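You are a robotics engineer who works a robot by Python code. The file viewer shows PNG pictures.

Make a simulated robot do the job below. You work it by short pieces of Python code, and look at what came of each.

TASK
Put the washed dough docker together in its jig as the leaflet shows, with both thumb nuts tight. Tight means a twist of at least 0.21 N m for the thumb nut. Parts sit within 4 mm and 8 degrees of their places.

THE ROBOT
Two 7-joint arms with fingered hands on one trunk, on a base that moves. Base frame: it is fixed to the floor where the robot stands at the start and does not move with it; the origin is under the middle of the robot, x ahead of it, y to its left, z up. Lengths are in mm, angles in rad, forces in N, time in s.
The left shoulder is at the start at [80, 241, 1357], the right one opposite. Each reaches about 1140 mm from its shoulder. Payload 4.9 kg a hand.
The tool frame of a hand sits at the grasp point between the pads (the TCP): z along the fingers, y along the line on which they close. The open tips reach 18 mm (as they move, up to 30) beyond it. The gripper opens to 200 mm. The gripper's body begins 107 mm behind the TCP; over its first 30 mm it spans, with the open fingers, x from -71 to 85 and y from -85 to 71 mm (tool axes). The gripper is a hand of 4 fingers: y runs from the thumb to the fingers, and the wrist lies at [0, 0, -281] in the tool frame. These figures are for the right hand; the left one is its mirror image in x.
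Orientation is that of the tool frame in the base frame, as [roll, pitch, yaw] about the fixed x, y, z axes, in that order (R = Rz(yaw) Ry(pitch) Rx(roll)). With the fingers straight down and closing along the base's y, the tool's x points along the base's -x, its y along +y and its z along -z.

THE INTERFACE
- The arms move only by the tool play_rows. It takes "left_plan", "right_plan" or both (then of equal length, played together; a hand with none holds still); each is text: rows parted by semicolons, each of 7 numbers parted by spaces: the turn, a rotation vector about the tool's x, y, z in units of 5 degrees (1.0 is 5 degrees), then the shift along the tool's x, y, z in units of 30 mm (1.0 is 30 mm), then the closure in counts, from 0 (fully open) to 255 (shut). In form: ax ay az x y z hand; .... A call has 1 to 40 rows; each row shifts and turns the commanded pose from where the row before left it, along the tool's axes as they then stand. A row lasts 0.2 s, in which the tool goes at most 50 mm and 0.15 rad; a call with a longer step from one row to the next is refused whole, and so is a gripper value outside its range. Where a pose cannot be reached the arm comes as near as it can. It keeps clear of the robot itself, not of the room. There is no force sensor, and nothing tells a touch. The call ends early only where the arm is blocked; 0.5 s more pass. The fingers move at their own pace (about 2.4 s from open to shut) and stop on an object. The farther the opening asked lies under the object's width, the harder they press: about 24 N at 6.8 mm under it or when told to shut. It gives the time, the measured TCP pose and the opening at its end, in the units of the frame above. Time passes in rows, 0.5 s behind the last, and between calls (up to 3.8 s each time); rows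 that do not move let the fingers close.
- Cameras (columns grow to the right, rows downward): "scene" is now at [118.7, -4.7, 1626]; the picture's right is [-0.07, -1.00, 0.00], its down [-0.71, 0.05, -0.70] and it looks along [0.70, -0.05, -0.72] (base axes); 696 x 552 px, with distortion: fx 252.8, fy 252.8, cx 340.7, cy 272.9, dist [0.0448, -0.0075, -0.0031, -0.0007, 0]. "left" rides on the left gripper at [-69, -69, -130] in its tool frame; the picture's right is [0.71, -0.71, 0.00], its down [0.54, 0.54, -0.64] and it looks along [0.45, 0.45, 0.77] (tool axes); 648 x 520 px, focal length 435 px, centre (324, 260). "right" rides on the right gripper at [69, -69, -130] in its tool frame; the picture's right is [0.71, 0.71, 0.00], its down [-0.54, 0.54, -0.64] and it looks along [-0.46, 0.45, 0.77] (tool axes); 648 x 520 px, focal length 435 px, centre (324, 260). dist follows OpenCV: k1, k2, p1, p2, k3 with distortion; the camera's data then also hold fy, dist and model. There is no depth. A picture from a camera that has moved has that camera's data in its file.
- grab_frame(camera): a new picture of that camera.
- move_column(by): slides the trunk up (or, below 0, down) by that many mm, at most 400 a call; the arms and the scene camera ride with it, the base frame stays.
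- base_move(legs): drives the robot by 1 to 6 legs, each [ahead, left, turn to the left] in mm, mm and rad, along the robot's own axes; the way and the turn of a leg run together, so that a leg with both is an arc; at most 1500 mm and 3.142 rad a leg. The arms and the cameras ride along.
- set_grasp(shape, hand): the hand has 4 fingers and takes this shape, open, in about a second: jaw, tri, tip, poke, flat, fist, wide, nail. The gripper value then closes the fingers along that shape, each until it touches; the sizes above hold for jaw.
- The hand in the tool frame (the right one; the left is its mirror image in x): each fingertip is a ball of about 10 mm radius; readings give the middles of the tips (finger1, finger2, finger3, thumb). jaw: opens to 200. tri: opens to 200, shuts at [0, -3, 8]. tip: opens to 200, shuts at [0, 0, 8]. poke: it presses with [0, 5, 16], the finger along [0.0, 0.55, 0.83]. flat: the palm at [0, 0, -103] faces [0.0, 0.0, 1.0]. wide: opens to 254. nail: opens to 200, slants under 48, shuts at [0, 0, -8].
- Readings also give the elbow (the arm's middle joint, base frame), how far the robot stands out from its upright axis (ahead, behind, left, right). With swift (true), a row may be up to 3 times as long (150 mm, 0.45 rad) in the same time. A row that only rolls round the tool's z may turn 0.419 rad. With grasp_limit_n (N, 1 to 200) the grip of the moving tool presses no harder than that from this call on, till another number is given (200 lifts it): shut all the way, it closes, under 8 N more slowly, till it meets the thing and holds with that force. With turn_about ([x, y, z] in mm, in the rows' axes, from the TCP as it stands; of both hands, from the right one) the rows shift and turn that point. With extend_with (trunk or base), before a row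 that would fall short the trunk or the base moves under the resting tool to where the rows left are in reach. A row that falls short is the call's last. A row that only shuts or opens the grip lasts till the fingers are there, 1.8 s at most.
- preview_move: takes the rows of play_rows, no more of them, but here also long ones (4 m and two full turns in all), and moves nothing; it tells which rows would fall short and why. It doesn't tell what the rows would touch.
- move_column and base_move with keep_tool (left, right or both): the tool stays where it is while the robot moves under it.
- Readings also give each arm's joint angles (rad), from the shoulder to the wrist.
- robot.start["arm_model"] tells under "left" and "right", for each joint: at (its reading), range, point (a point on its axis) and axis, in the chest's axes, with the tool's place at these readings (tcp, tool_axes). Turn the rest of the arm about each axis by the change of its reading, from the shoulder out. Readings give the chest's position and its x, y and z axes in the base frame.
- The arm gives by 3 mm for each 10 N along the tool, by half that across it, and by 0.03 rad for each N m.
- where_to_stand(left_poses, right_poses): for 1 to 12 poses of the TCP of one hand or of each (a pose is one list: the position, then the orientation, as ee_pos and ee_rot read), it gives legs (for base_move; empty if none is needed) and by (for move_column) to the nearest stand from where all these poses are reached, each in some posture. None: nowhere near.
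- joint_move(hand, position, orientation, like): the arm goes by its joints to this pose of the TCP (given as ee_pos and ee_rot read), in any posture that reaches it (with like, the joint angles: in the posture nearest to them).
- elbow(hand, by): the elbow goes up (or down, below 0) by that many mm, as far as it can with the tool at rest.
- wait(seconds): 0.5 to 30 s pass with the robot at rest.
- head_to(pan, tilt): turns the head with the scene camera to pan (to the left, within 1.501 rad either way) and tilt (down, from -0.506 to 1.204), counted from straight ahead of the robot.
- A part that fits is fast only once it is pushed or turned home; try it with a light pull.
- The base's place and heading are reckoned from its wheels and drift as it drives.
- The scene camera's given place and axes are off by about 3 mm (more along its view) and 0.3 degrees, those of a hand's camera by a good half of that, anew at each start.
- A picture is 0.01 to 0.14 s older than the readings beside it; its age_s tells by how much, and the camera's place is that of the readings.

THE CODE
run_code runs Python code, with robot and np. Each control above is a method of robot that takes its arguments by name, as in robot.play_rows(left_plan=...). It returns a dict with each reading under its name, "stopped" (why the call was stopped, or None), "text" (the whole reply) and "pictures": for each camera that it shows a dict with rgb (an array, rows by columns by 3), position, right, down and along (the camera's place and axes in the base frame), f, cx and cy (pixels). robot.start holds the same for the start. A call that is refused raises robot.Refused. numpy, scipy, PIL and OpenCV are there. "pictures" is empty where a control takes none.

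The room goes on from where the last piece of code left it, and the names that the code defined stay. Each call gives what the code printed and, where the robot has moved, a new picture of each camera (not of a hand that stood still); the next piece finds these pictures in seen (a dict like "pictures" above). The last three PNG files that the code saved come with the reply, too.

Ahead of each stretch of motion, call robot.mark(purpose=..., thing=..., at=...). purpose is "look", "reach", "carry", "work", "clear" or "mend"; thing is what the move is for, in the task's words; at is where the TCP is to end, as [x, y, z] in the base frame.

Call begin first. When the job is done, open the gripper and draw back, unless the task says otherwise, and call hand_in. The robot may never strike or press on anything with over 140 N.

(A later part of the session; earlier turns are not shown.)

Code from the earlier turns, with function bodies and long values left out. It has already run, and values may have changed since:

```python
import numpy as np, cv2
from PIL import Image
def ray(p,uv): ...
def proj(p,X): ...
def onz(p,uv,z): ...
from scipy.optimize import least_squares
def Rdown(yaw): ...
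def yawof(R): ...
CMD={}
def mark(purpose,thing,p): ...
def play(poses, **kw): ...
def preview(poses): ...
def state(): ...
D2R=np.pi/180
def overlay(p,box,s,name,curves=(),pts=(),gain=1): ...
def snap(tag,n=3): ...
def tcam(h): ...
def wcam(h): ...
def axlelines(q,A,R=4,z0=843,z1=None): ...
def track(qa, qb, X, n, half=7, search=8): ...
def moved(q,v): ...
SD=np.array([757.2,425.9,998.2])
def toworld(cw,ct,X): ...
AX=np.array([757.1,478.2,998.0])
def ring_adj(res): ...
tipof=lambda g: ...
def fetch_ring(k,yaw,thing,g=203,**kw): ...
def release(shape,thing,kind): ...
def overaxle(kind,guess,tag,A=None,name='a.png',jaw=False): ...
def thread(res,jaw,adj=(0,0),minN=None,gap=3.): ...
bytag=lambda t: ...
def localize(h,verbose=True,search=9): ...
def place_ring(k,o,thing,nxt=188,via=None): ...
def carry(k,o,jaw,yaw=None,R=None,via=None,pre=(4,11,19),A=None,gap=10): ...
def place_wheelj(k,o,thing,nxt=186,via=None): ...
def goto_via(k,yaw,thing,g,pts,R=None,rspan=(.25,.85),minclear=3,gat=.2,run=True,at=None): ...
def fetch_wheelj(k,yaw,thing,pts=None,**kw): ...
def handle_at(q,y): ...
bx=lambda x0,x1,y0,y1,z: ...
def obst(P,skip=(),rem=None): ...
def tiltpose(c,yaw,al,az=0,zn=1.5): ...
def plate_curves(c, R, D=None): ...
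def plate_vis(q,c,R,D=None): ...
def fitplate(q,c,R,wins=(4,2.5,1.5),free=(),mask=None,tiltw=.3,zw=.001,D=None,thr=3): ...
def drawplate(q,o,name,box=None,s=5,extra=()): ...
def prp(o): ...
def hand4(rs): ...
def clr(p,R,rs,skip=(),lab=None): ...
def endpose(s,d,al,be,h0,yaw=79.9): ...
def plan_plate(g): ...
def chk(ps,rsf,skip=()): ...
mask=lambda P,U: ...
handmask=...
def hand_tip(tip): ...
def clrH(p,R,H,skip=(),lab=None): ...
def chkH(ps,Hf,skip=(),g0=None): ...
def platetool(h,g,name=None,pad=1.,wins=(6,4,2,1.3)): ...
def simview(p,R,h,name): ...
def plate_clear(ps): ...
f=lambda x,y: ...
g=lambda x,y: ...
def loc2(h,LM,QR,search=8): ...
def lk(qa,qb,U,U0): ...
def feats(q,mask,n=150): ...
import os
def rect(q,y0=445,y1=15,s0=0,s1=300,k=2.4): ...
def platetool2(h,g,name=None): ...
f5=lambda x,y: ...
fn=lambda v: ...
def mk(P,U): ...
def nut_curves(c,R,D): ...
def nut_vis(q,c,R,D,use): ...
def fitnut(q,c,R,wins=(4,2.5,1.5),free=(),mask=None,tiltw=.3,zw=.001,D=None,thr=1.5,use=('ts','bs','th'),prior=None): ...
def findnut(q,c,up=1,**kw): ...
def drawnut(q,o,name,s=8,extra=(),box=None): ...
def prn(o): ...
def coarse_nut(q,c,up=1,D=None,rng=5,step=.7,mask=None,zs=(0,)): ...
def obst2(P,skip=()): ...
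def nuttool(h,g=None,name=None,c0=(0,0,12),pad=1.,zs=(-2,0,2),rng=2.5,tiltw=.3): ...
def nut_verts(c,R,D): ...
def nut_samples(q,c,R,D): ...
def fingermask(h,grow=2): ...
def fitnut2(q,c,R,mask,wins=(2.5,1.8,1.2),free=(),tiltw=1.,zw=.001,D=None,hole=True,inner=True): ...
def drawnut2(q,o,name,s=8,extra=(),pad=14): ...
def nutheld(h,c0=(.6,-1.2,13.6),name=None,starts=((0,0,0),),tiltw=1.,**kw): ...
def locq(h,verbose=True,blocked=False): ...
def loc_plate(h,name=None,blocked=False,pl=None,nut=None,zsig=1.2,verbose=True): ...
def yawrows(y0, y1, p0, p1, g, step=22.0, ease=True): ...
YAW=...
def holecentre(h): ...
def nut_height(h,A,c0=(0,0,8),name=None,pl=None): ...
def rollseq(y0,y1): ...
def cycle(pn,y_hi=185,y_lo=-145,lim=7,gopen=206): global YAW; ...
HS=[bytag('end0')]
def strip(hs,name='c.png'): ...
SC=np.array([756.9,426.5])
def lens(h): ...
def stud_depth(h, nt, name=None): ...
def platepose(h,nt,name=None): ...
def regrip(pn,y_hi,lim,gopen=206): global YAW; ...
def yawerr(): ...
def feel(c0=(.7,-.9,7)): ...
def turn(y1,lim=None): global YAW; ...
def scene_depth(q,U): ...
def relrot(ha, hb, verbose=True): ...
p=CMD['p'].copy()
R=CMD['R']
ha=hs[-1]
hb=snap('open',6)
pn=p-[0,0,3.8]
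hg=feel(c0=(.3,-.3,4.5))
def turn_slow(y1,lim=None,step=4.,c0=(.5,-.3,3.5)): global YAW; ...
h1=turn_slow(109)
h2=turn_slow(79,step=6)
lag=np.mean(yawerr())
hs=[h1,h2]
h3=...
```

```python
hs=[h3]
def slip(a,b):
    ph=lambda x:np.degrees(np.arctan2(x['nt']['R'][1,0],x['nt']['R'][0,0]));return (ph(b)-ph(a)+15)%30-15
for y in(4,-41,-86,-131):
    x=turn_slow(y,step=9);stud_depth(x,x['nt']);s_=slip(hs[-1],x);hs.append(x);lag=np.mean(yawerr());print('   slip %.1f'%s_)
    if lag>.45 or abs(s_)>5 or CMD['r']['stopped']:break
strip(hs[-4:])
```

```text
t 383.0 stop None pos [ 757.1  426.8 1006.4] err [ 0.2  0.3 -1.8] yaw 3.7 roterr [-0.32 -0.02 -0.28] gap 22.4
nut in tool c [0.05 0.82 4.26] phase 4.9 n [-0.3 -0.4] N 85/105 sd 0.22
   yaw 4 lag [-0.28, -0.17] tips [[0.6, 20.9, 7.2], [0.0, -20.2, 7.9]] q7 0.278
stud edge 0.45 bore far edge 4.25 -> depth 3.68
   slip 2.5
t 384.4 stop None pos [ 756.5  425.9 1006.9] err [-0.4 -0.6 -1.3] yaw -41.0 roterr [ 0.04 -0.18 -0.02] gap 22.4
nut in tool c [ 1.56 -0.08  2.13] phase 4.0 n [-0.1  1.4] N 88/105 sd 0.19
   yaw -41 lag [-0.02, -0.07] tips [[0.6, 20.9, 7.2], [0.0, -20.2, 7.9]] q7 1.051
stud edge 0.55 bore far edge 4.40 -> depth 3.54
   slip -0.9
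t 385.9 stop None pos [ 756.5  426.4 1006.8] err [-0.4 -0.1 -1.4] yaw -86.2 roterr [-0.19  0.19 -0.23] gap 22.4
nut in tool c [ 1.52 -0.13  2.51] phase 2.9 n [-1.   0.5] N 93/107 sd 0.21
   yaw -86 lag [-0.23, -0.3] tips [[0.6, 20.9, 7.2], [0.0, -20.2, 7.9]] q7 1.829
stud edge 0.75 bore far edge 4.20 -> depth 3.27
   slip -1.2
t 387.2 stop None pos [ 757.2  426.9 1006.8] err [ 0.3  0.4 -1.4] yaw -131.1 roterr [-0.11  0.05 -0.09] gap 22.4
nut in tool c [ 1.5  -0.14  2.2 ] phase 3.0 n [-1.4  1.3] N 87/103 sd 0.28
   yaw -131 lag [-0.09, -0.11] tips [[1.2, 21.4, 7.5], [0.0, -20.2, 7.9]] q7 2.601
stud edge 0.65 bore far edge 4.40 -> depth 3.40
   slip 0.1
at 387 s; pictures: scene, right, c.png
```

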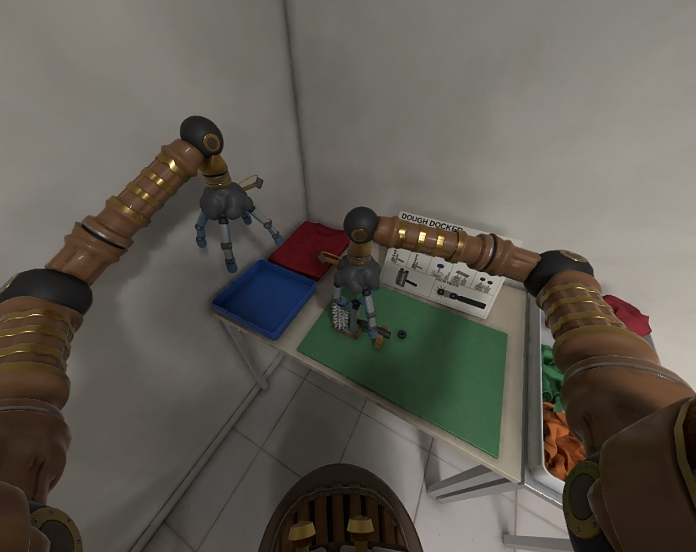

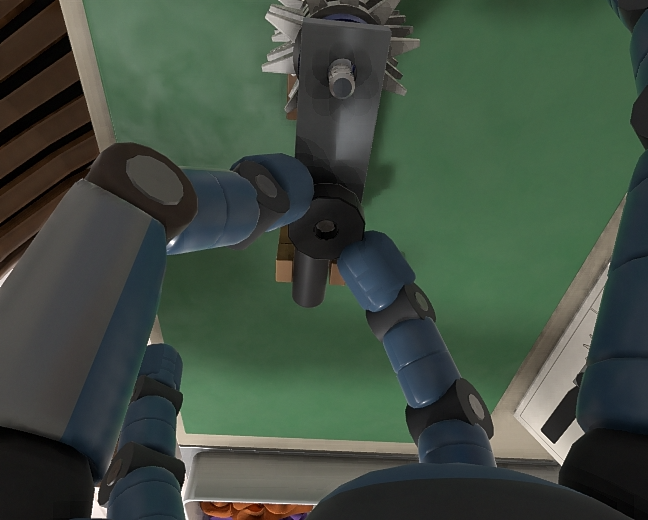

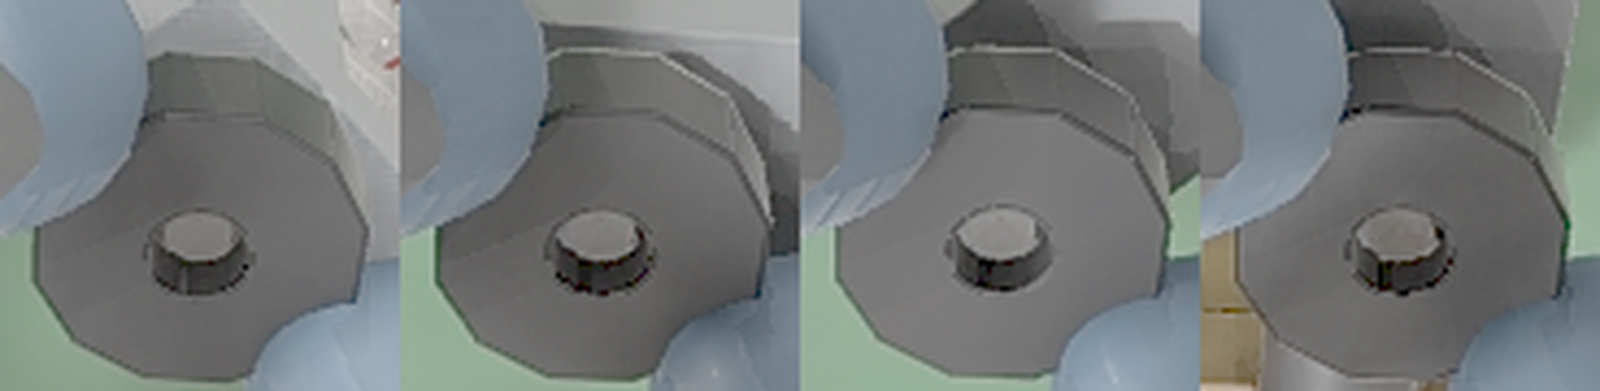

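```python
platepose(hs[-1],hs[-1]['nt'])
def turn_chunk(y1,c0=(.8,0,3.5)):
    global YAW
    p=CMD['p'].copy();T=YAW-y1;v=np.array([8,14,16,14,8.]);v*=T/v.sum()
    r=play([(p,Rdown(y*D2R),255) for y in YAW-np.cumsum(v)]);YAW=y1;return feel(c0)
def regrip(pn,y_hi,lim,gopen=206,c0=(.8,0,3.5)):
    global YAW
    p=CMD['p'].copy();pn=np.array(pn,float);ps=[(p,CMD['R'],gopen)]+[(pn,Rdown(y*D2R),gopen) for y in rollseq(YAW,y_hi)]+[(pn,Rdown(y_hi*D2R),255)]
    txt=preview(ps).split('\n')[0]
    if not txt.startswith('every'):print(txt);return None
    r=play(ps,grasp_limit_n=lim);YAW=y_hi;return feel(c0)
hs=[regrip(np.r_[SC,1008.8],185,18)];stud_depth(hs[0],hs[0]['nt'])
for y in(135,85,35,-15,-65,-115):
    x=turn_chunk(y);stud_depth(x,x['nt']);s_=slip(hs[-1],x);hs.append(x);lag=np.mean(yawerr());print('   slip %.1f'%s_)
    if lag>.4 or abs(s_)>5 or CMD['r']['stopped'] or x['nt']['c'][2]>7:break
strip(hs[-4:])
```

```text
plate c [758.93 455.23 988.93] dir -91.3 n [ 0.8 -1.4] N 62/75 sd 0.21
t 393.5 stop None pos [ 757.3  426.3 1006.8] err [ 0.4 -0.2 -2. ] yaw -175.3 roterr [-0.27  0.09 -0.33] gap 26.1
nut in tool c [0.19 0.47 5.88] phase 19.9 n [0.4 2.8] N 83/108 sd 0.23
   yaw 185 lag [-0.33, -0.33] tips [[-0.2, 19.4, 7.4], [0.2, -20.5, 7.0]] q7 -2.868
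stud edge 1.00 bore far edge 5.20 -> depth 2.96
t 395.7 stop None pos [ 757.7  426.6 1007. ] err [ 0.8  0.1 -1.8] yaw 135.2 roterr [-0.27  0.19  0.17] gap 25.7
nut in tool c [0.52 0.38 6.08] phase 11.9 n [0.2 0.7] N 99/110 sd 0.23
   yaw 135 lag [0.17, 0.27] tips [[1.3, 20.5, 7.7], [0.2, -20.5, 7.0]] q7 -2.011
stud edge 0.60 bore far edge 4.60 -> depth 3.54
   slip -8.0
at 396 s; pictures: scene, right, c.png
```

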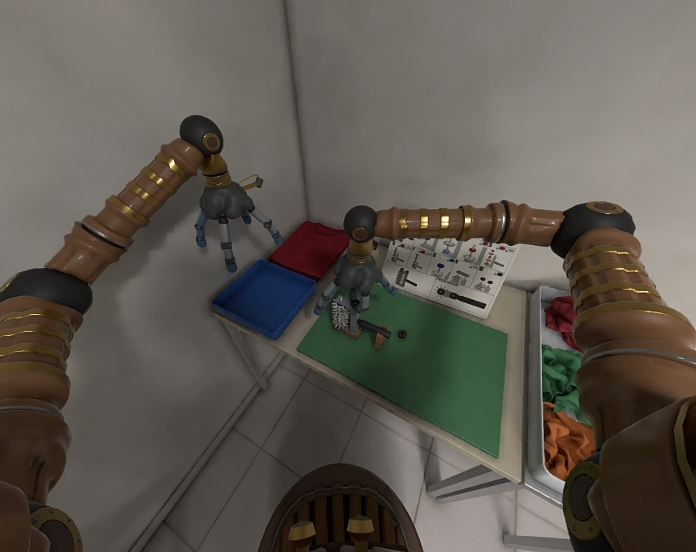

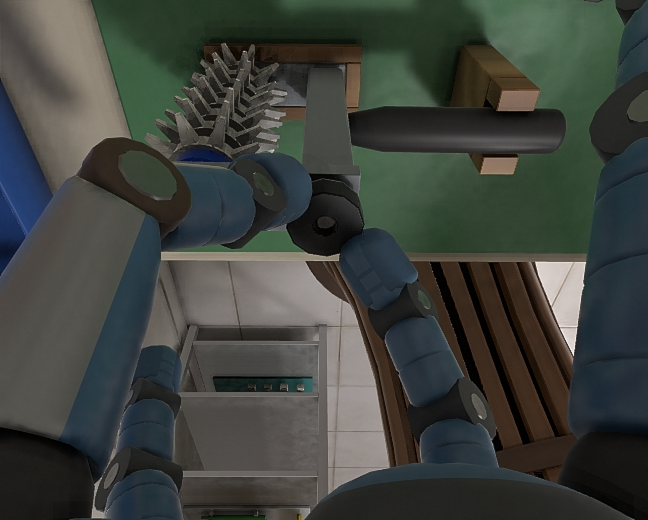

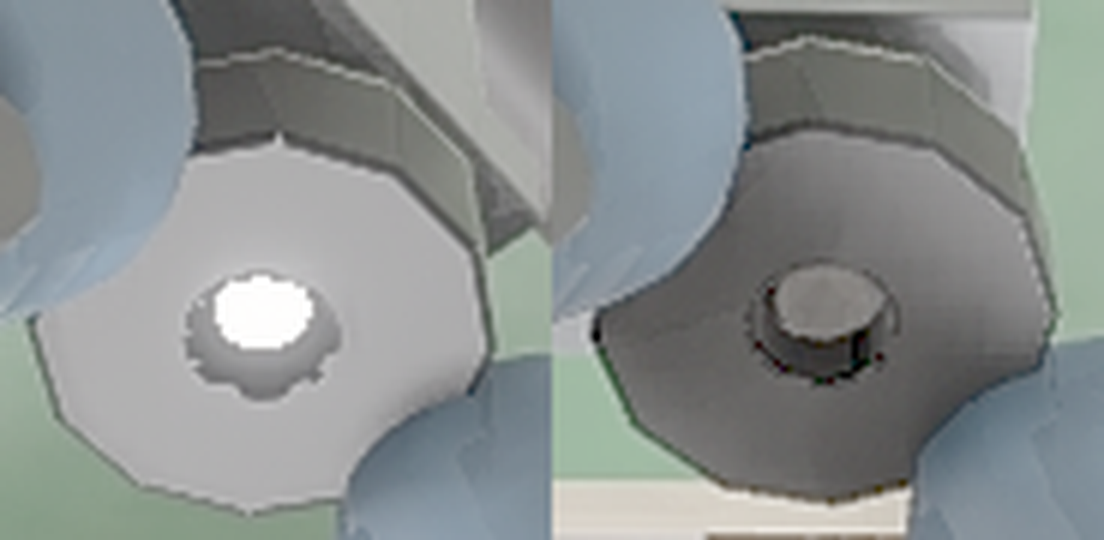

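```python
x=turn_slow(115,step=4,c0=(.5,.3,5.5));print('slip %.1f'%slip(hs[-1],x));hs.append(x);stud_depth(x,x['nt']);strip(hs[-3:])
```

```text
t 397.2 stop None pos [ 757.2  426.3 1008. ] err [ 0.3 -0.2 -0.8] yaw 115.1 roterr [-0.17 -0.04  0.06] gap 25.5
nut in tool c [0.65 0.43 6.7 ] phase 8.5 n [0.7 0. ] N 92/109 sd 0.22
   yaw 115 lag [0.06, 0.16] tips [[1.3, 20.5, 7.7], [0.2, -20.5, 7.0]] q7 -1.658
slip -3.4
stud edge 0.95 bore far edge 4.55 -> depth 3.06
at 397 s; pictures: scene, right, c.png
```

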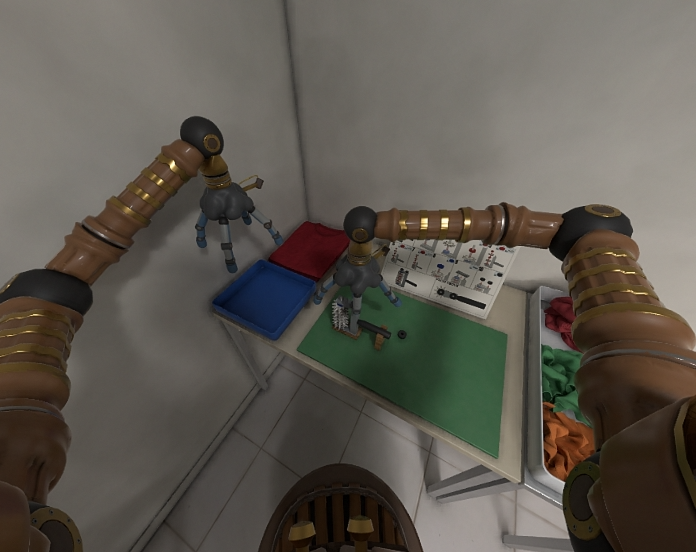

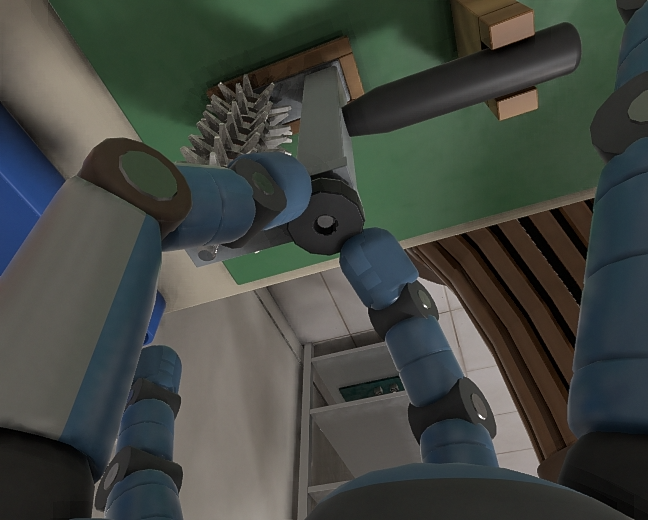

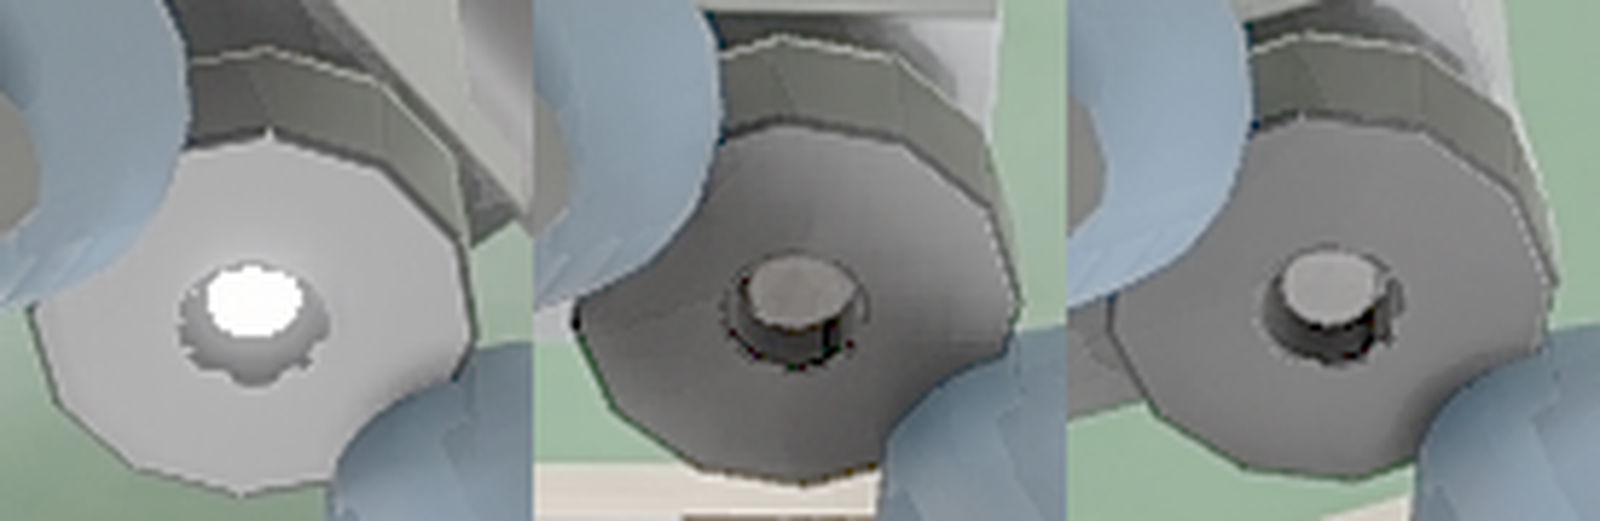

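```python
for y in(90,65,40):
    x=turn_slow(y,step=6.3,c0=(.5,.3,6.5));s_=slip(hs[-1],x);print('   slip %.1f'%s_);hs.append(x);stud_depth(x,x['nt']);lag=np.mean(yawerr())
    if lag>.45 or abs(s_)>6 or x['nt']['c'][2]>8.5:break
strip(hs[-4:]);state()
```

```text
t 398.5 stop None pos [ 758.   423.4 1009.8] err [ 1.1 -3.1  1. ] yaw 89.8 roterr [-0.23 -0.15 -0.21] gap 25.8
nut in tool c [-0.03  0.78  7.26] phase 27.6 n [ 2.1 -0.5] N 13/17 sd 0.19
   yaw 90 lag [-0.21, -0.23] tips [[-3.1, 20.0, 6.5], [0.0, -17.3, 6.2]] q7 -1.218
   slip -10.9
stud edge 3.90 bore far edge 4.55 -> depth -1.01
tips [[126.0, 0.6, 2.2], [-3.1, 20.0, 6.5], [-116.0, 0.1, 5.3], [0.0, -17.3, 6.2]] q [0.649, 1.513, -1.676, 2.011, 1.471, -1.504, -1.218] chest [275.6, 81.7, 1355.6]
at 398 s; pictures: scene, right, c.png
```

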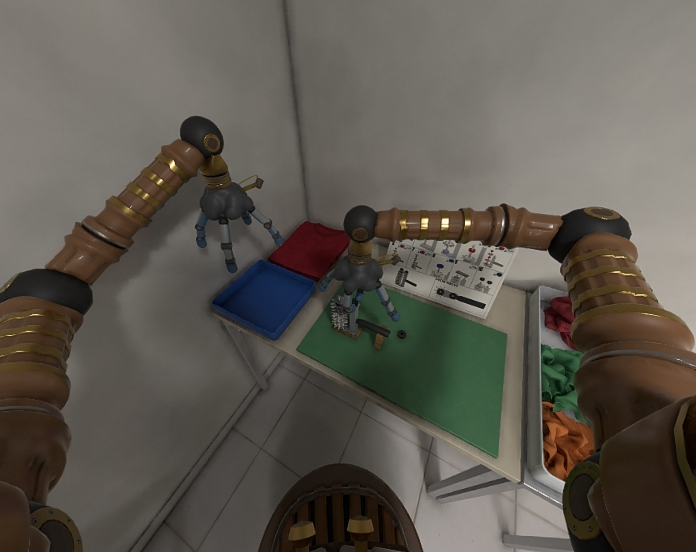

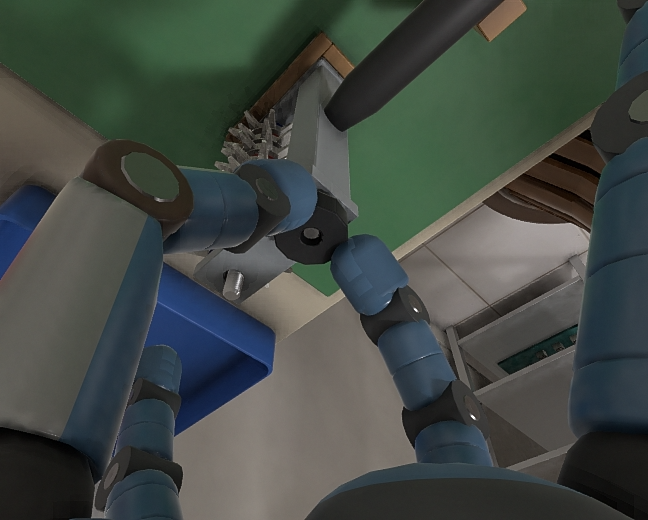

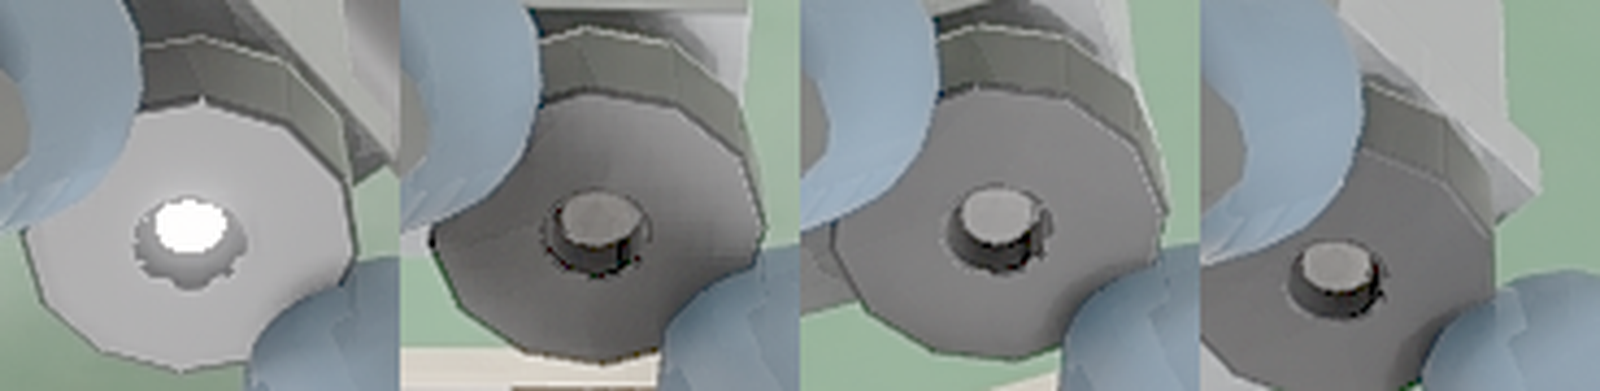

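```python
hx=snap('slid',3)
p=CMD['p'].copy();R=CMD['R'];mark('mend','first thumb nut',p)
r=play([(p,R,200)]);state();h=snap('open2',6);n_=nutheld(h,(.5,0,5),starts=((0,0,0),(1.5,1.5,0),(-1.5,1.5,0),(1.5,-1.5,0),(-1.5,-1.5,0)));h['nt']=n_;stud_depth(h,n_)
Image.fromarray(hx['rgb']).save('a.png');cw=loc_plate(h,'b.png',nut=n_);cw=locq(h)
```

```text
t 400.0 stop None pos [ 757.1  425.8 1008.5] err [ 0.2 -0.7 -0.3] yaw 89.7 roterr [-0.11  0.09 -0.32] gap 42.6
tips [[144.3, -0.2, -11.3], [-0.7, 32.1, 8.3], [-143.7, -0.1, -10.7], [0.1, -31.2, 9.1]] q [0.648, 1.511, -1.677, 2.007, 1.47, -1.501, -1.215] chest [276.9, 83.1, 1355.5]
nut in tool c [ 1.77 -0.77  4.63] phase 24.2 n [-0.3  1. ] N 138/159 sd 0.23
stud edge 0.75 bore far edge 4.05 -> depth 3.35
plate loc [0.36 3.22 0.03] [-0.88  0.04  0.38] 95 112 {np.str_('tside+1'): 25, np.str_('bend+1'): 10, np.str_('bside+1'): 20, np.str_('tside-1'): 22, np.str_('tend-1'): 12, np.str_('tend+1'): 6}
loc [2.42 3.77 3.07] [-0.79  0.01  1.06] 25 near [([744.0, 412.0, 988.0], 0.03)] med 1.83
at 400 s; pictures: scene, right, a.png, b.png
```

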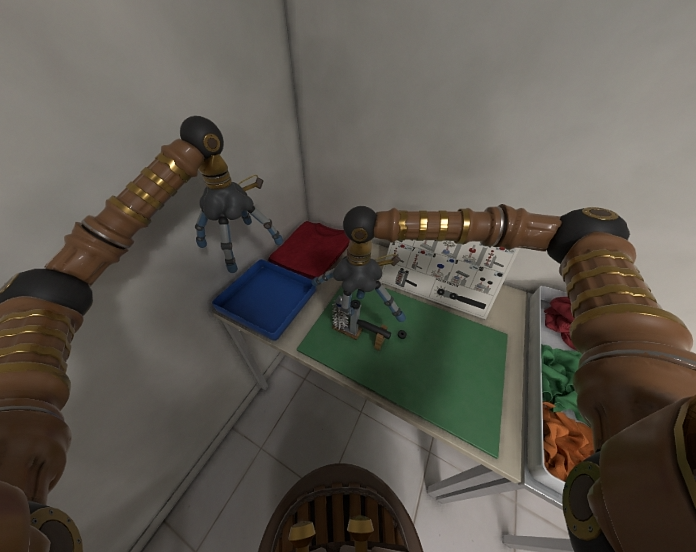

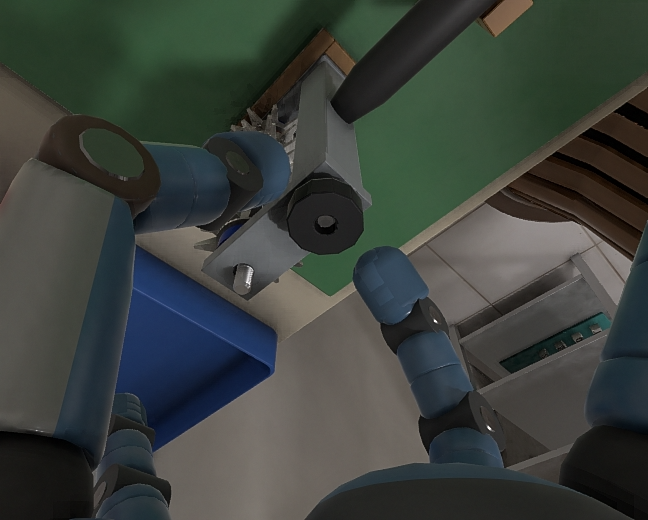

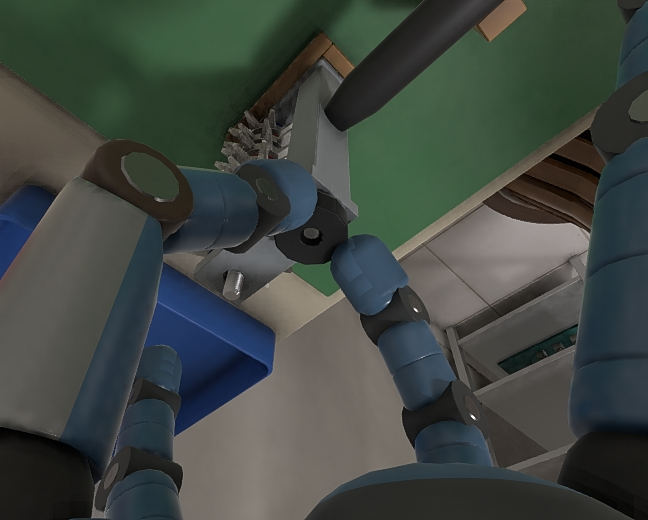

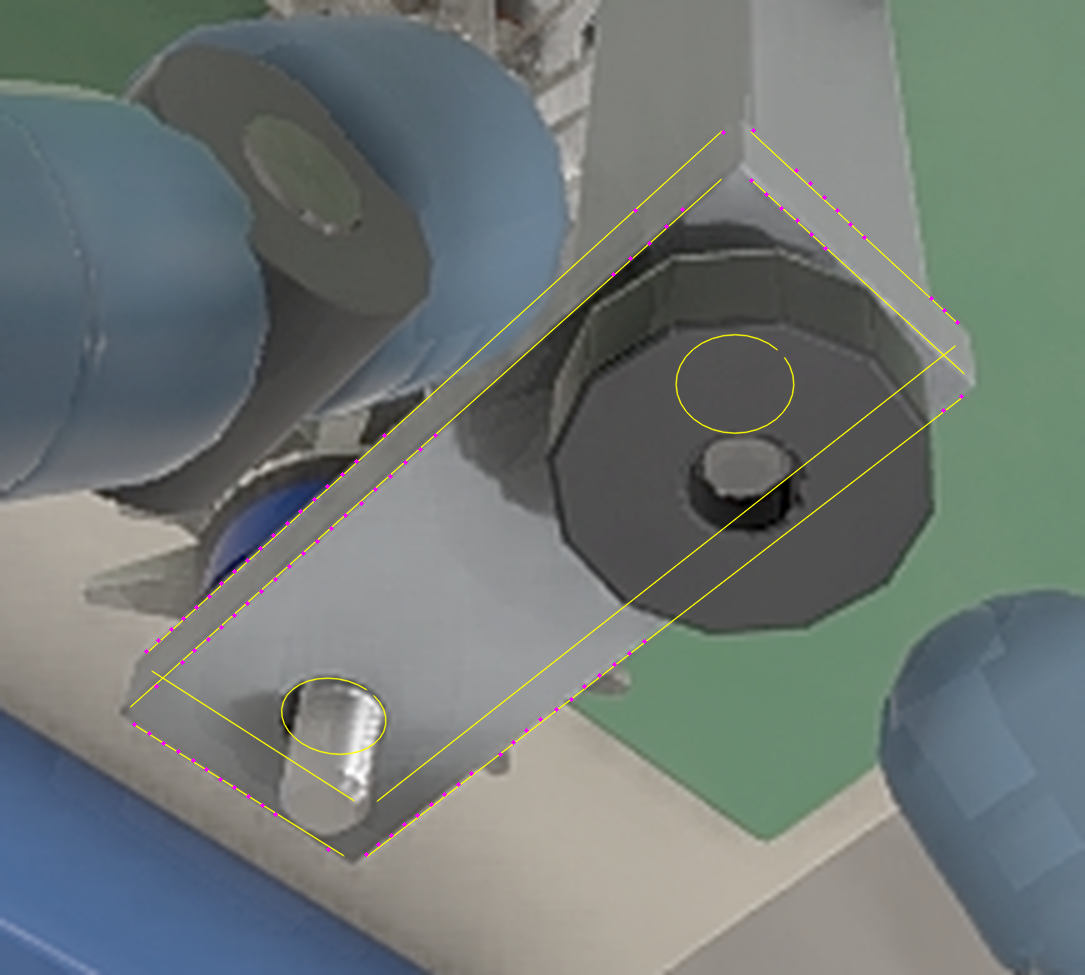

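```python
ho=bytag('over stud');qo=wcam(ho);qn=wcam(h)
pts={'wood c1':(onz(qo,np.array([320,17.]),840),),'wood c2':(onz(qo,np.array([231,111.]),838),),'mat corner':(onz(qo,np.array([320,279.]),834),),'cradle':(onz(qo,np.array([480,27.]),915),),
     'tray c':(onz(qo,np.array([264,315.]),838),),'tray c2':(onz(qo,np.array([266,350.]),880),),
     'handle a':(np.array([747.7,413.8,905.]),),'handle b':(np.array([764.7,413.2,910.]),),'base c':(onz(qo,np.array([321,43.]),845),)}
for k,(X,) in pts.items():
    u,s=track(qo,qn,X,np.array([0,0,1.]),half=6,search=7);print(k,X.round(1),None if u is None else (u-proj(qn,X)).round(2),round(s,2))
def wl(q):
    ex=[proj(q,[(x,y,850),(x,y,977.3)]) for x,y in((768.4,414.1),(746,414),(768.6,435.2))]
    ex.append(proj(q,[(733,403,842),(781,403,842),(781,503,842),(733,503,842),(733,403,842)]));return ex+axlelines(q,AX,z0=986)+axlelines(q,SD,z0=996)
overlay(qo,(190,0,420,310),3.2,'a.png',wl(qo),gain=1.6);overlay(qn,(190,0,420,310),3.2,'b.png',wl(qn),gain=1.6)
W=Image.new('RGB',(1472,992));W.paste(Image.open('a.png'),(0,0));W.paste(Image.open('b.png'),(736,0));W.save('a.png');os.remove('b.png')
```

```text
wood c1 [781.5 402.4 840. ] [-0.38 -0.13] 0.96
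wood c2 [781.4 495.2 838. ] [-0.3   0.25] 0.71
mat corner [607.9 566.9 834. ] [ 0.13 -0.49] 1.0
cradle [732.1 335.8 915. ] [-0.01 -0.52] 1.0
tray c [613.9 645.  838. ] [ 0.12 -1.18] 1.0
tray c2 [604.9 645.6 880. ] [ 0.15 -0.92] 1.0
handle a [747.7 413.8 905. ] [-0.42  0.24] 0.99
handle b [764.7 413.2 910. ] [ 0.06 -0.65] 0.99
base c [770.4 412.  845. ] [ 0.39 -0.88] 0.98
at 400 s; pictures: a.png
```

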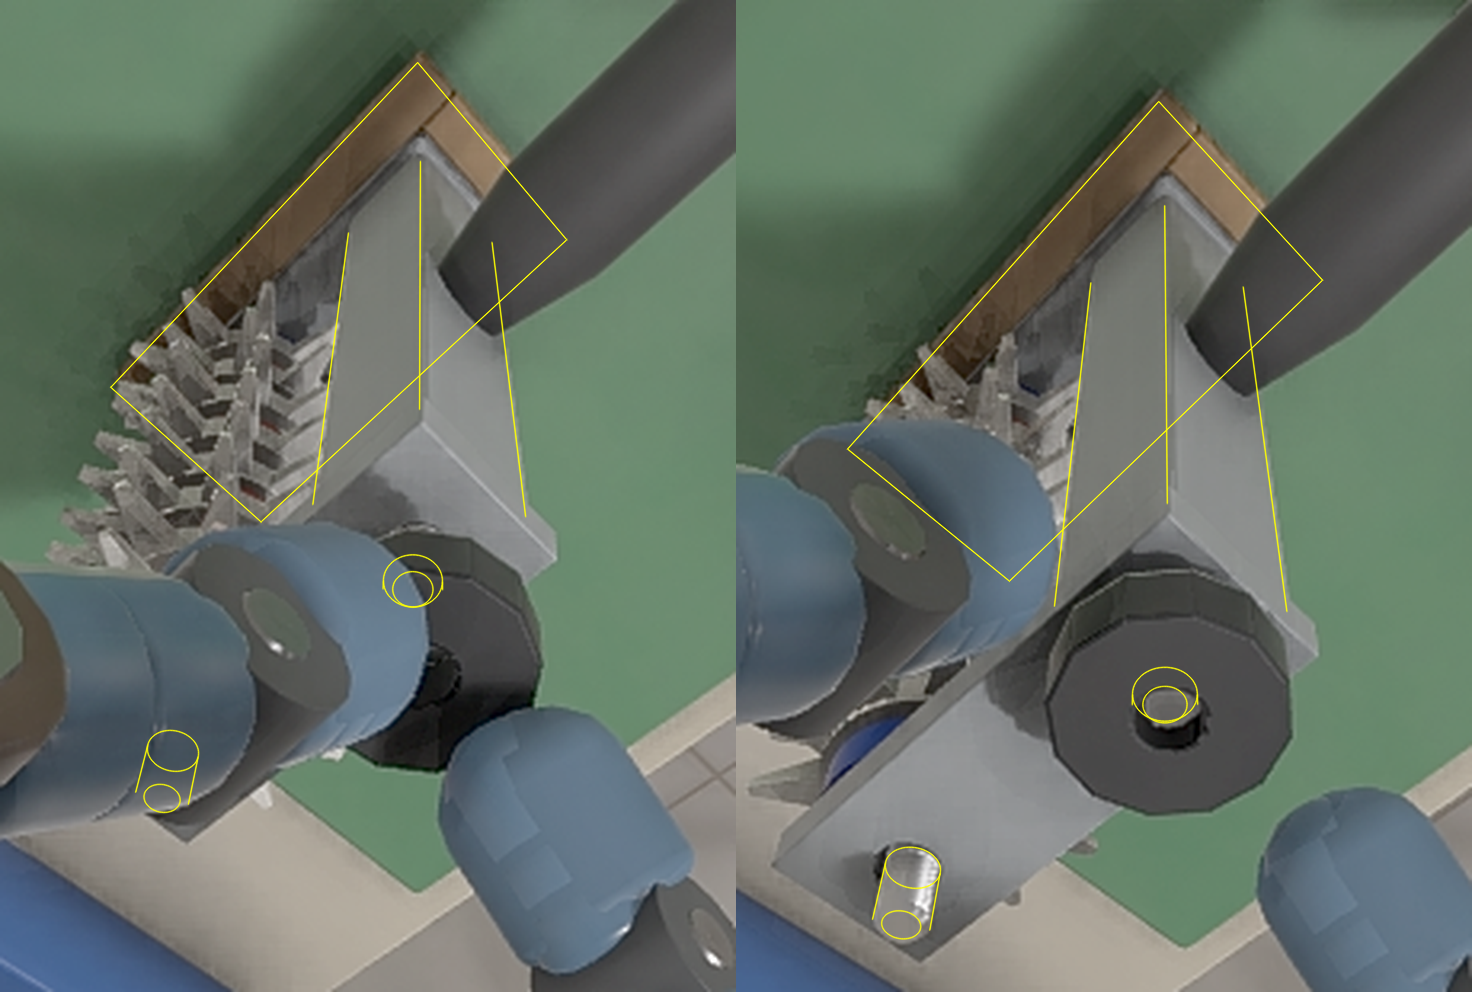

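```python
p=CMD['p'].copy();pn=np.r_[SC,1008.2]
ps=[(p,Rdown(y*D2R),g) for y,g in((98,0),(116,206),(133,206))]+[(pn,Rdown(141*D2R),206)]+[(pn,Rdown(141*D2R),206)]
print(chkH(ps,lambda t:hand4((t,)*4),g0=0),[clr(pn,Rdown(141*D2R),(t,)*4) for t in(90,70,55,45,35,29,21)])
mark('reach','first thumb nut',pn)
r=robot.set_grasp(shape='jaw',hand='right');CMD['r']=r;CMD['g']=0
r=play(ps);YAW=141.;state();ho=feel((1,0,4))
```

```text
(24.9, 'endplate', 4) [(31.8, 'stack'), (21.0, 'endplate'), (12.7, 'endplate'), (7.8, 'endplate'), (4.0, 'endplate'), (2.6, 'endplate'), (2.2, 'endplate')]
t 402.4 stop None pos [ 758.4  426.4 1007.1] err [ 1.5 -0.1 -1.1] yaw 141.2 roterr [-0.07  0.06  0.24] gap 135.3
tips [[70.9, 0.1, 7.3], [-0.2, 71.9, 8.6], [-72.6, -0.6, 7.7], [0.5, -79.8, 8.3]] q [0.644, 1.543, -1.702, 2.007, 1.485, -1.466, -2.11] chest [277.0, 83.1, 1355.8]
nut in tool c [0.81 0.16 3.96] phase 16.7 n [ 1.3 -0.8] N 135/167 sd 0.22
   yaw 141.0 lag [0.24, 0.12] tips [[-0.2, 71.9, 8.6], [0.5, -79.8, 8.3]] q7 -2.11
at 402 s; pictures: scene, right
```

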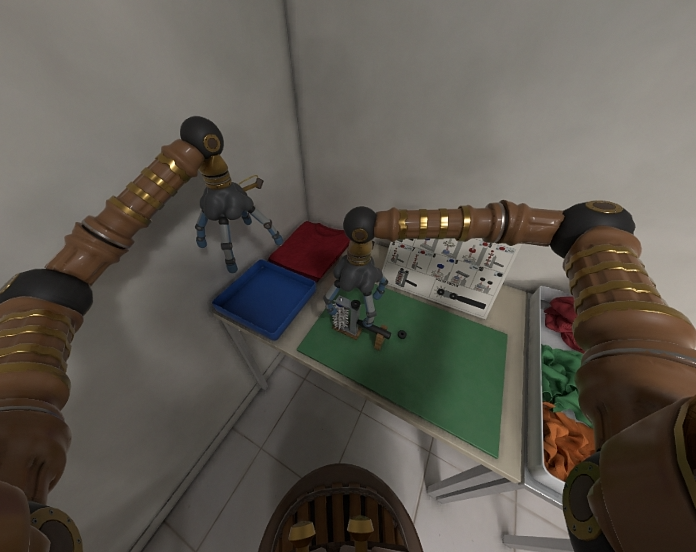

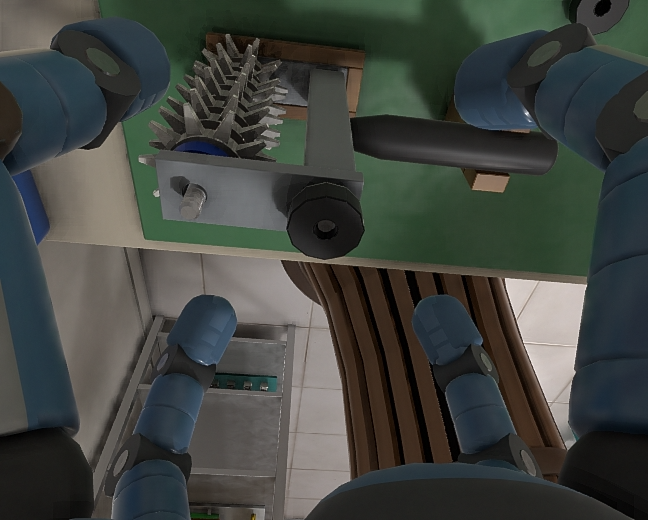

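```python
platepose(ho,ho['nt'],'a.png')
p=CMD['p'].copy();R=CMD['R'];mark('work','first thumb nut',p)
r=play([(p,R,255)],grasp_limit_n=20);state();hg=feel((.8,.1,4))
h1=turn_slow(129,step=3,c0=(.8,.1,4));state();print('slip %.1f'%slip(hg,h1));strip([ho,hg,h1])
```

```text
plate c [757.48 451.77 987.49] dir -91.0 n [-0.3 -0.5] N 78/85 sd 0.21
t 406.8 stop None pos [ 758.   426.7 1006.6] err [ 1.1  0.2 -1.6] yaw 141.1 roterr [-0.16  0.13  0.13] gap 27.6
tips [[21.0, -0.5, 7.3], [-0.9, 23.3, 7.0], [-21.5, -1.2, 7.3], [-0.4, -20.7, 7.4]] q [0.644, 1.541, -1.702, 2.007, 1.484, -1.466, -2.108] chest [277.3, 83.1, 1355.8]
nut in tool c [1.2  0.14 3.1 ] phase 17.4 n [ 0.2 -0.2] N 49/62 sd 0.25
   yaw 141.0 lag [0.13, 0.13] tips [[-0.9, 23.3, 7.0], [-0.4, -20.7, 7.4]] q7 -2.108
t 407.9 stop None pos [ 757.4  425.4 1006.8] err [ 0.5 -1.1 -1.4] yaw 129.2 roterr [-0.11 -0.13  0.21] gap 27.3
nut in tool c [ 1.57 -0.14  2.07] phase 4.0 n [-1.4  1.2] N 45/55 sd 0.19
   yaw 129 lag [0.21, 0.15] tips [[2.2, 21.4, 7.0], [-0.1, -19.8, 5.8]] q7 -1.897
tips [[21.1, -2.4, 8.0], [2.2, 21.4, 7.0], [-20.8, 2.0, 6.8], [-0.1, -19.8, 5.8]] q [0.648, 1.531, -1.695, 2.012, 1.471, -1.478, -1.897] chest [277.3, 83.2, 1355.8]
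slip -13.4
at 408 s; pictures: scene, right, a.png, c.png
```

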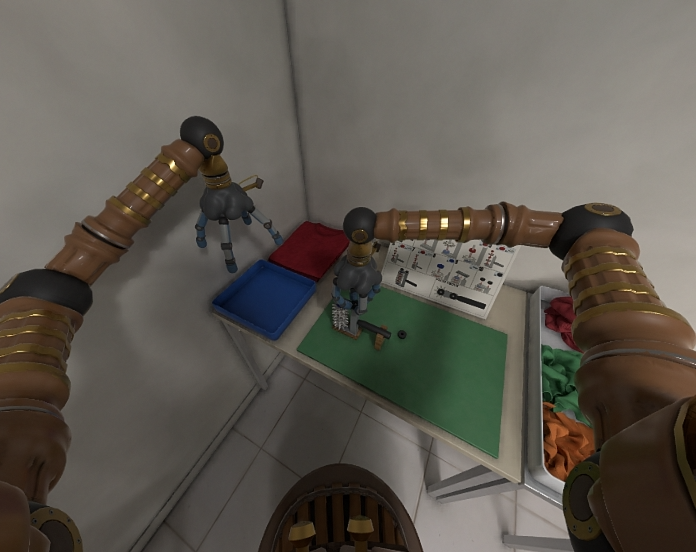

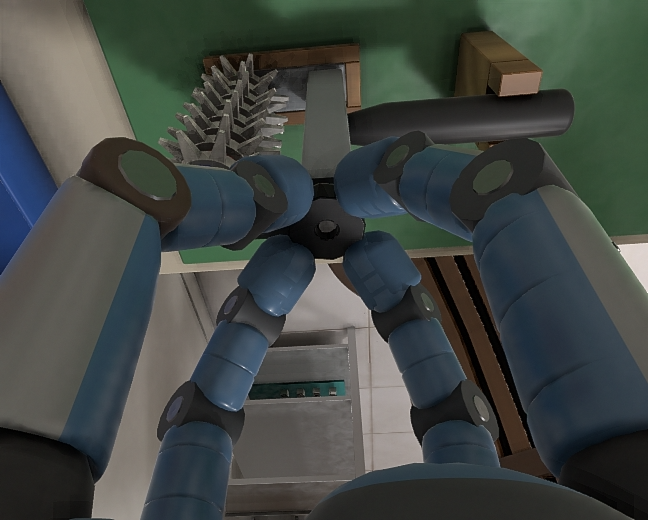

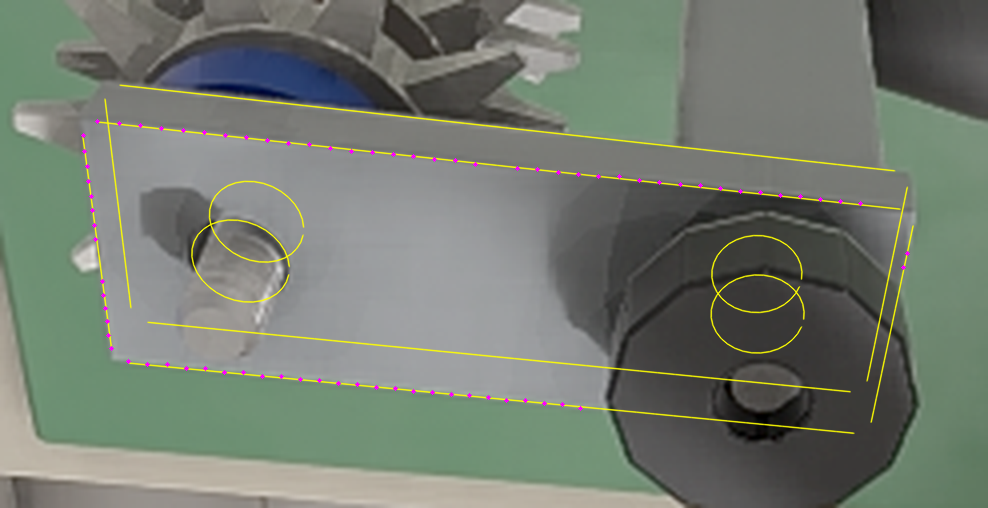

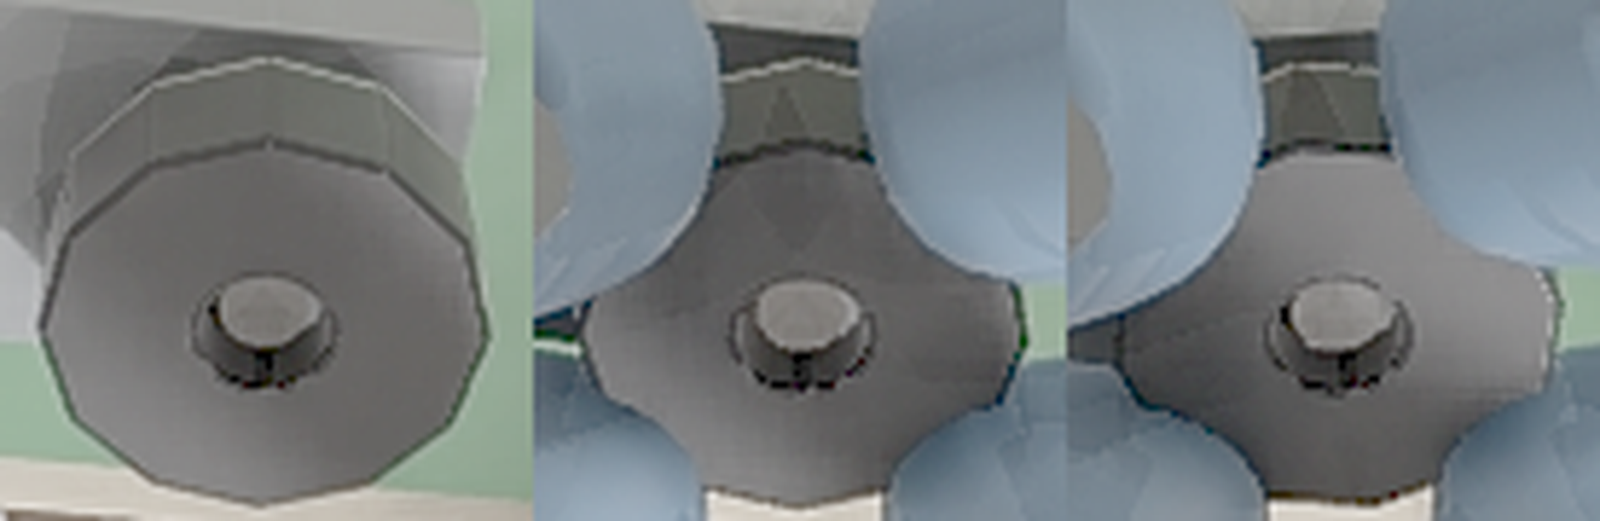

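```python
def wind(h): t=h['tips'];return np.round([-t[0,1],t[1,0],t[2,1],-t[3,0]],1)
def wphase(h): return round(float((h['cmd'][1] is not None and (np.degrees(yawof(h['cmd'][1]))+180-np.degrees(np.arctan2(h['nt']['R'][1,0],h['nt']['R'][0,0]))))%30),1)
hs=[hg,h1]
x=turn_slow(117,step=3,c0=(1.2,0,3));hs.append(x);state()
for y in hs:print('wind-up',wind(y),'nut angle',wphase(y),'nut',y['nt']['c'].round(1))
strip(hs)
```

```text
t 409.6 stop None pos [ 757.8  426.4 1006.6] err [ 0.9 -0.1 -1.6] yaw 117.6 roterr [-0.16 -0.31  0.64] gap 27.5
nut in tool c [-0.28  1.67  7.16] phase 22.1 n [-0.7 -2. ] N 42/52 sd 0.22
   yaw 117 lag [0.64, 0.67] tips [[2.3, 20.6, 6.8], [-0.1, -19.8, 5.8]] q7 -1.696
tips [[19.5, -0.4, 7.0], [2.3, 20.6, 6.8], [-20.3, 1.9, 7.1], [-0.1, -19.8, 5.8]] q [0.644, 1.531, -1.691, 2.009, 1.475, -1.482, -1.696] chest [276.7, 82.9, 1355.0]
wind-up [ 0.5 -0.9 -1.2  0.4] nut angle 3.6 nut [1.2 0.1 3.1]
wind-up [2.4 2.2 2.  0.1] nut angle 5.0 nut [ 1.6 -0.1  2.1]
wind-up [0.4 2.3 1.9 0.1] nut angle 4.9 nut [-0.3  1.7  7.2]
at 410 s; pictures: scene, right, c.png
```

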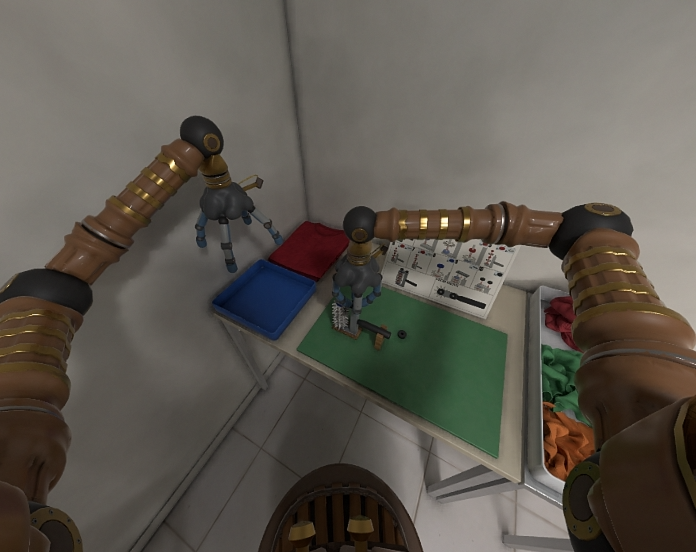

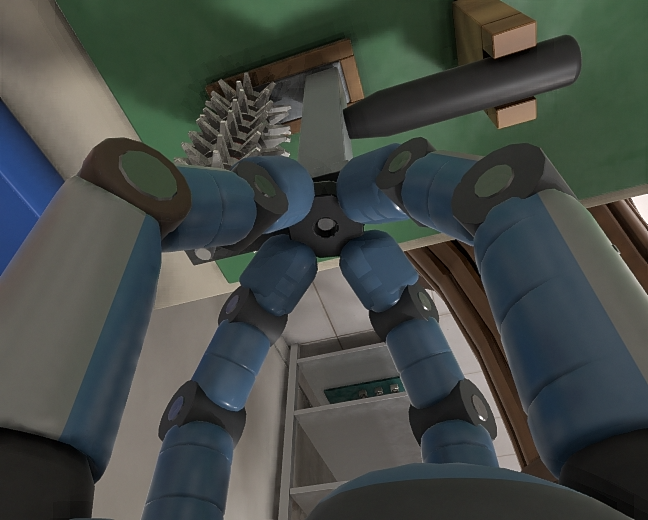

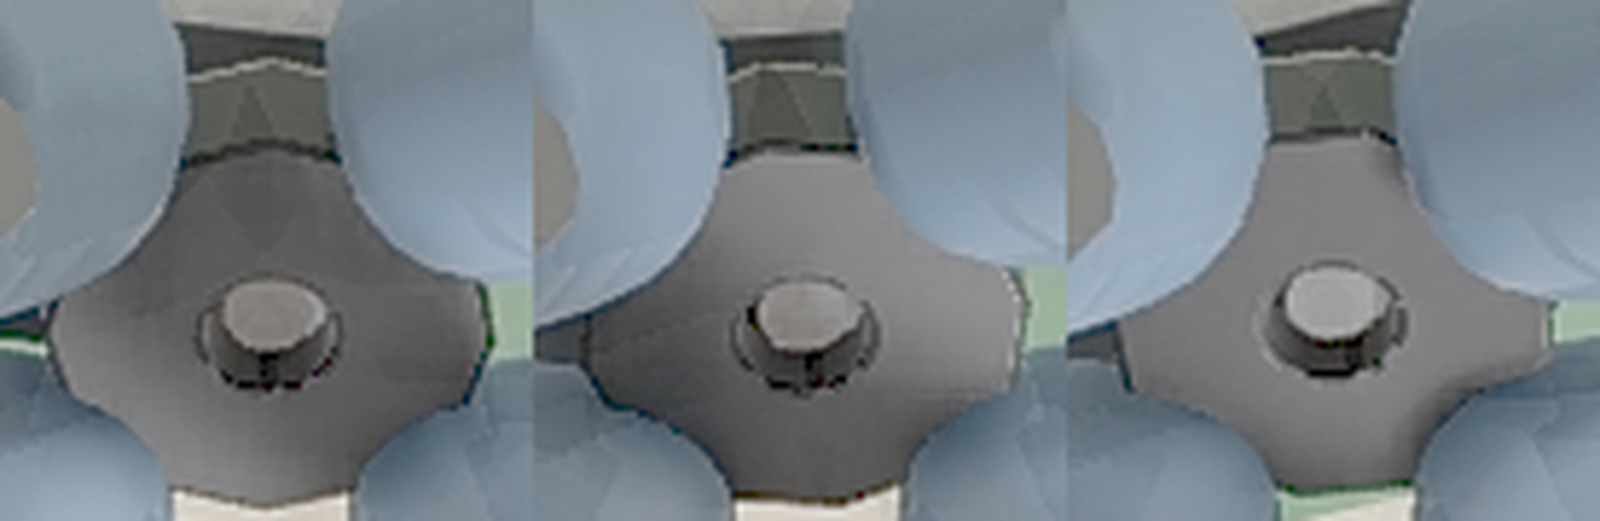

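```python
xr=snap('relax',6);relrot(x,xr)
x2=turn_slow(111,lim=200,step=2,c0=(.5,.5,5));hs.append(x2);state();print('wind-up',wind(x2),'nut angle',wphase(x2))
strip(hs[-3:])
```

```text
rel rot [ 0. -0.  0.] TCP shift [-0.01 -0.   -0.01] n 88 med 0.01
t 410.5 stop None pos [ 756.6  426.1 1012.3] err [-0.3 -0.4  4.1] yaw 111.6 roterr [-0.07  0.01  0.57] gap 26.5
nut in tool c [-2.13  1.68  8.94] phase 21.7 n [ 0.2 -0.2] N 13/14 sd 0.11
   yaw 111 lag [0.57, 0.58] tips [[-2.1, 15.4, 4.7], [0.0, -14.4, 4.3]] q7 -1.595
tips [[18.2, 3.6, 5.9], [-2.1, 15.4, 4.7], [-15.8, -3.7, 4.5], [0.0, -14.4, 4.3]] q [0.646, 1.527, -1.679, 2.007, 1.48, -1.492, -1.595] chest [275.2, 82.4, 1354.4]
wind-up [-3.6 -2.1 -3.7 -0. ] nut angle 29.3
at 411 s; pictures: scene, right, c.png
```

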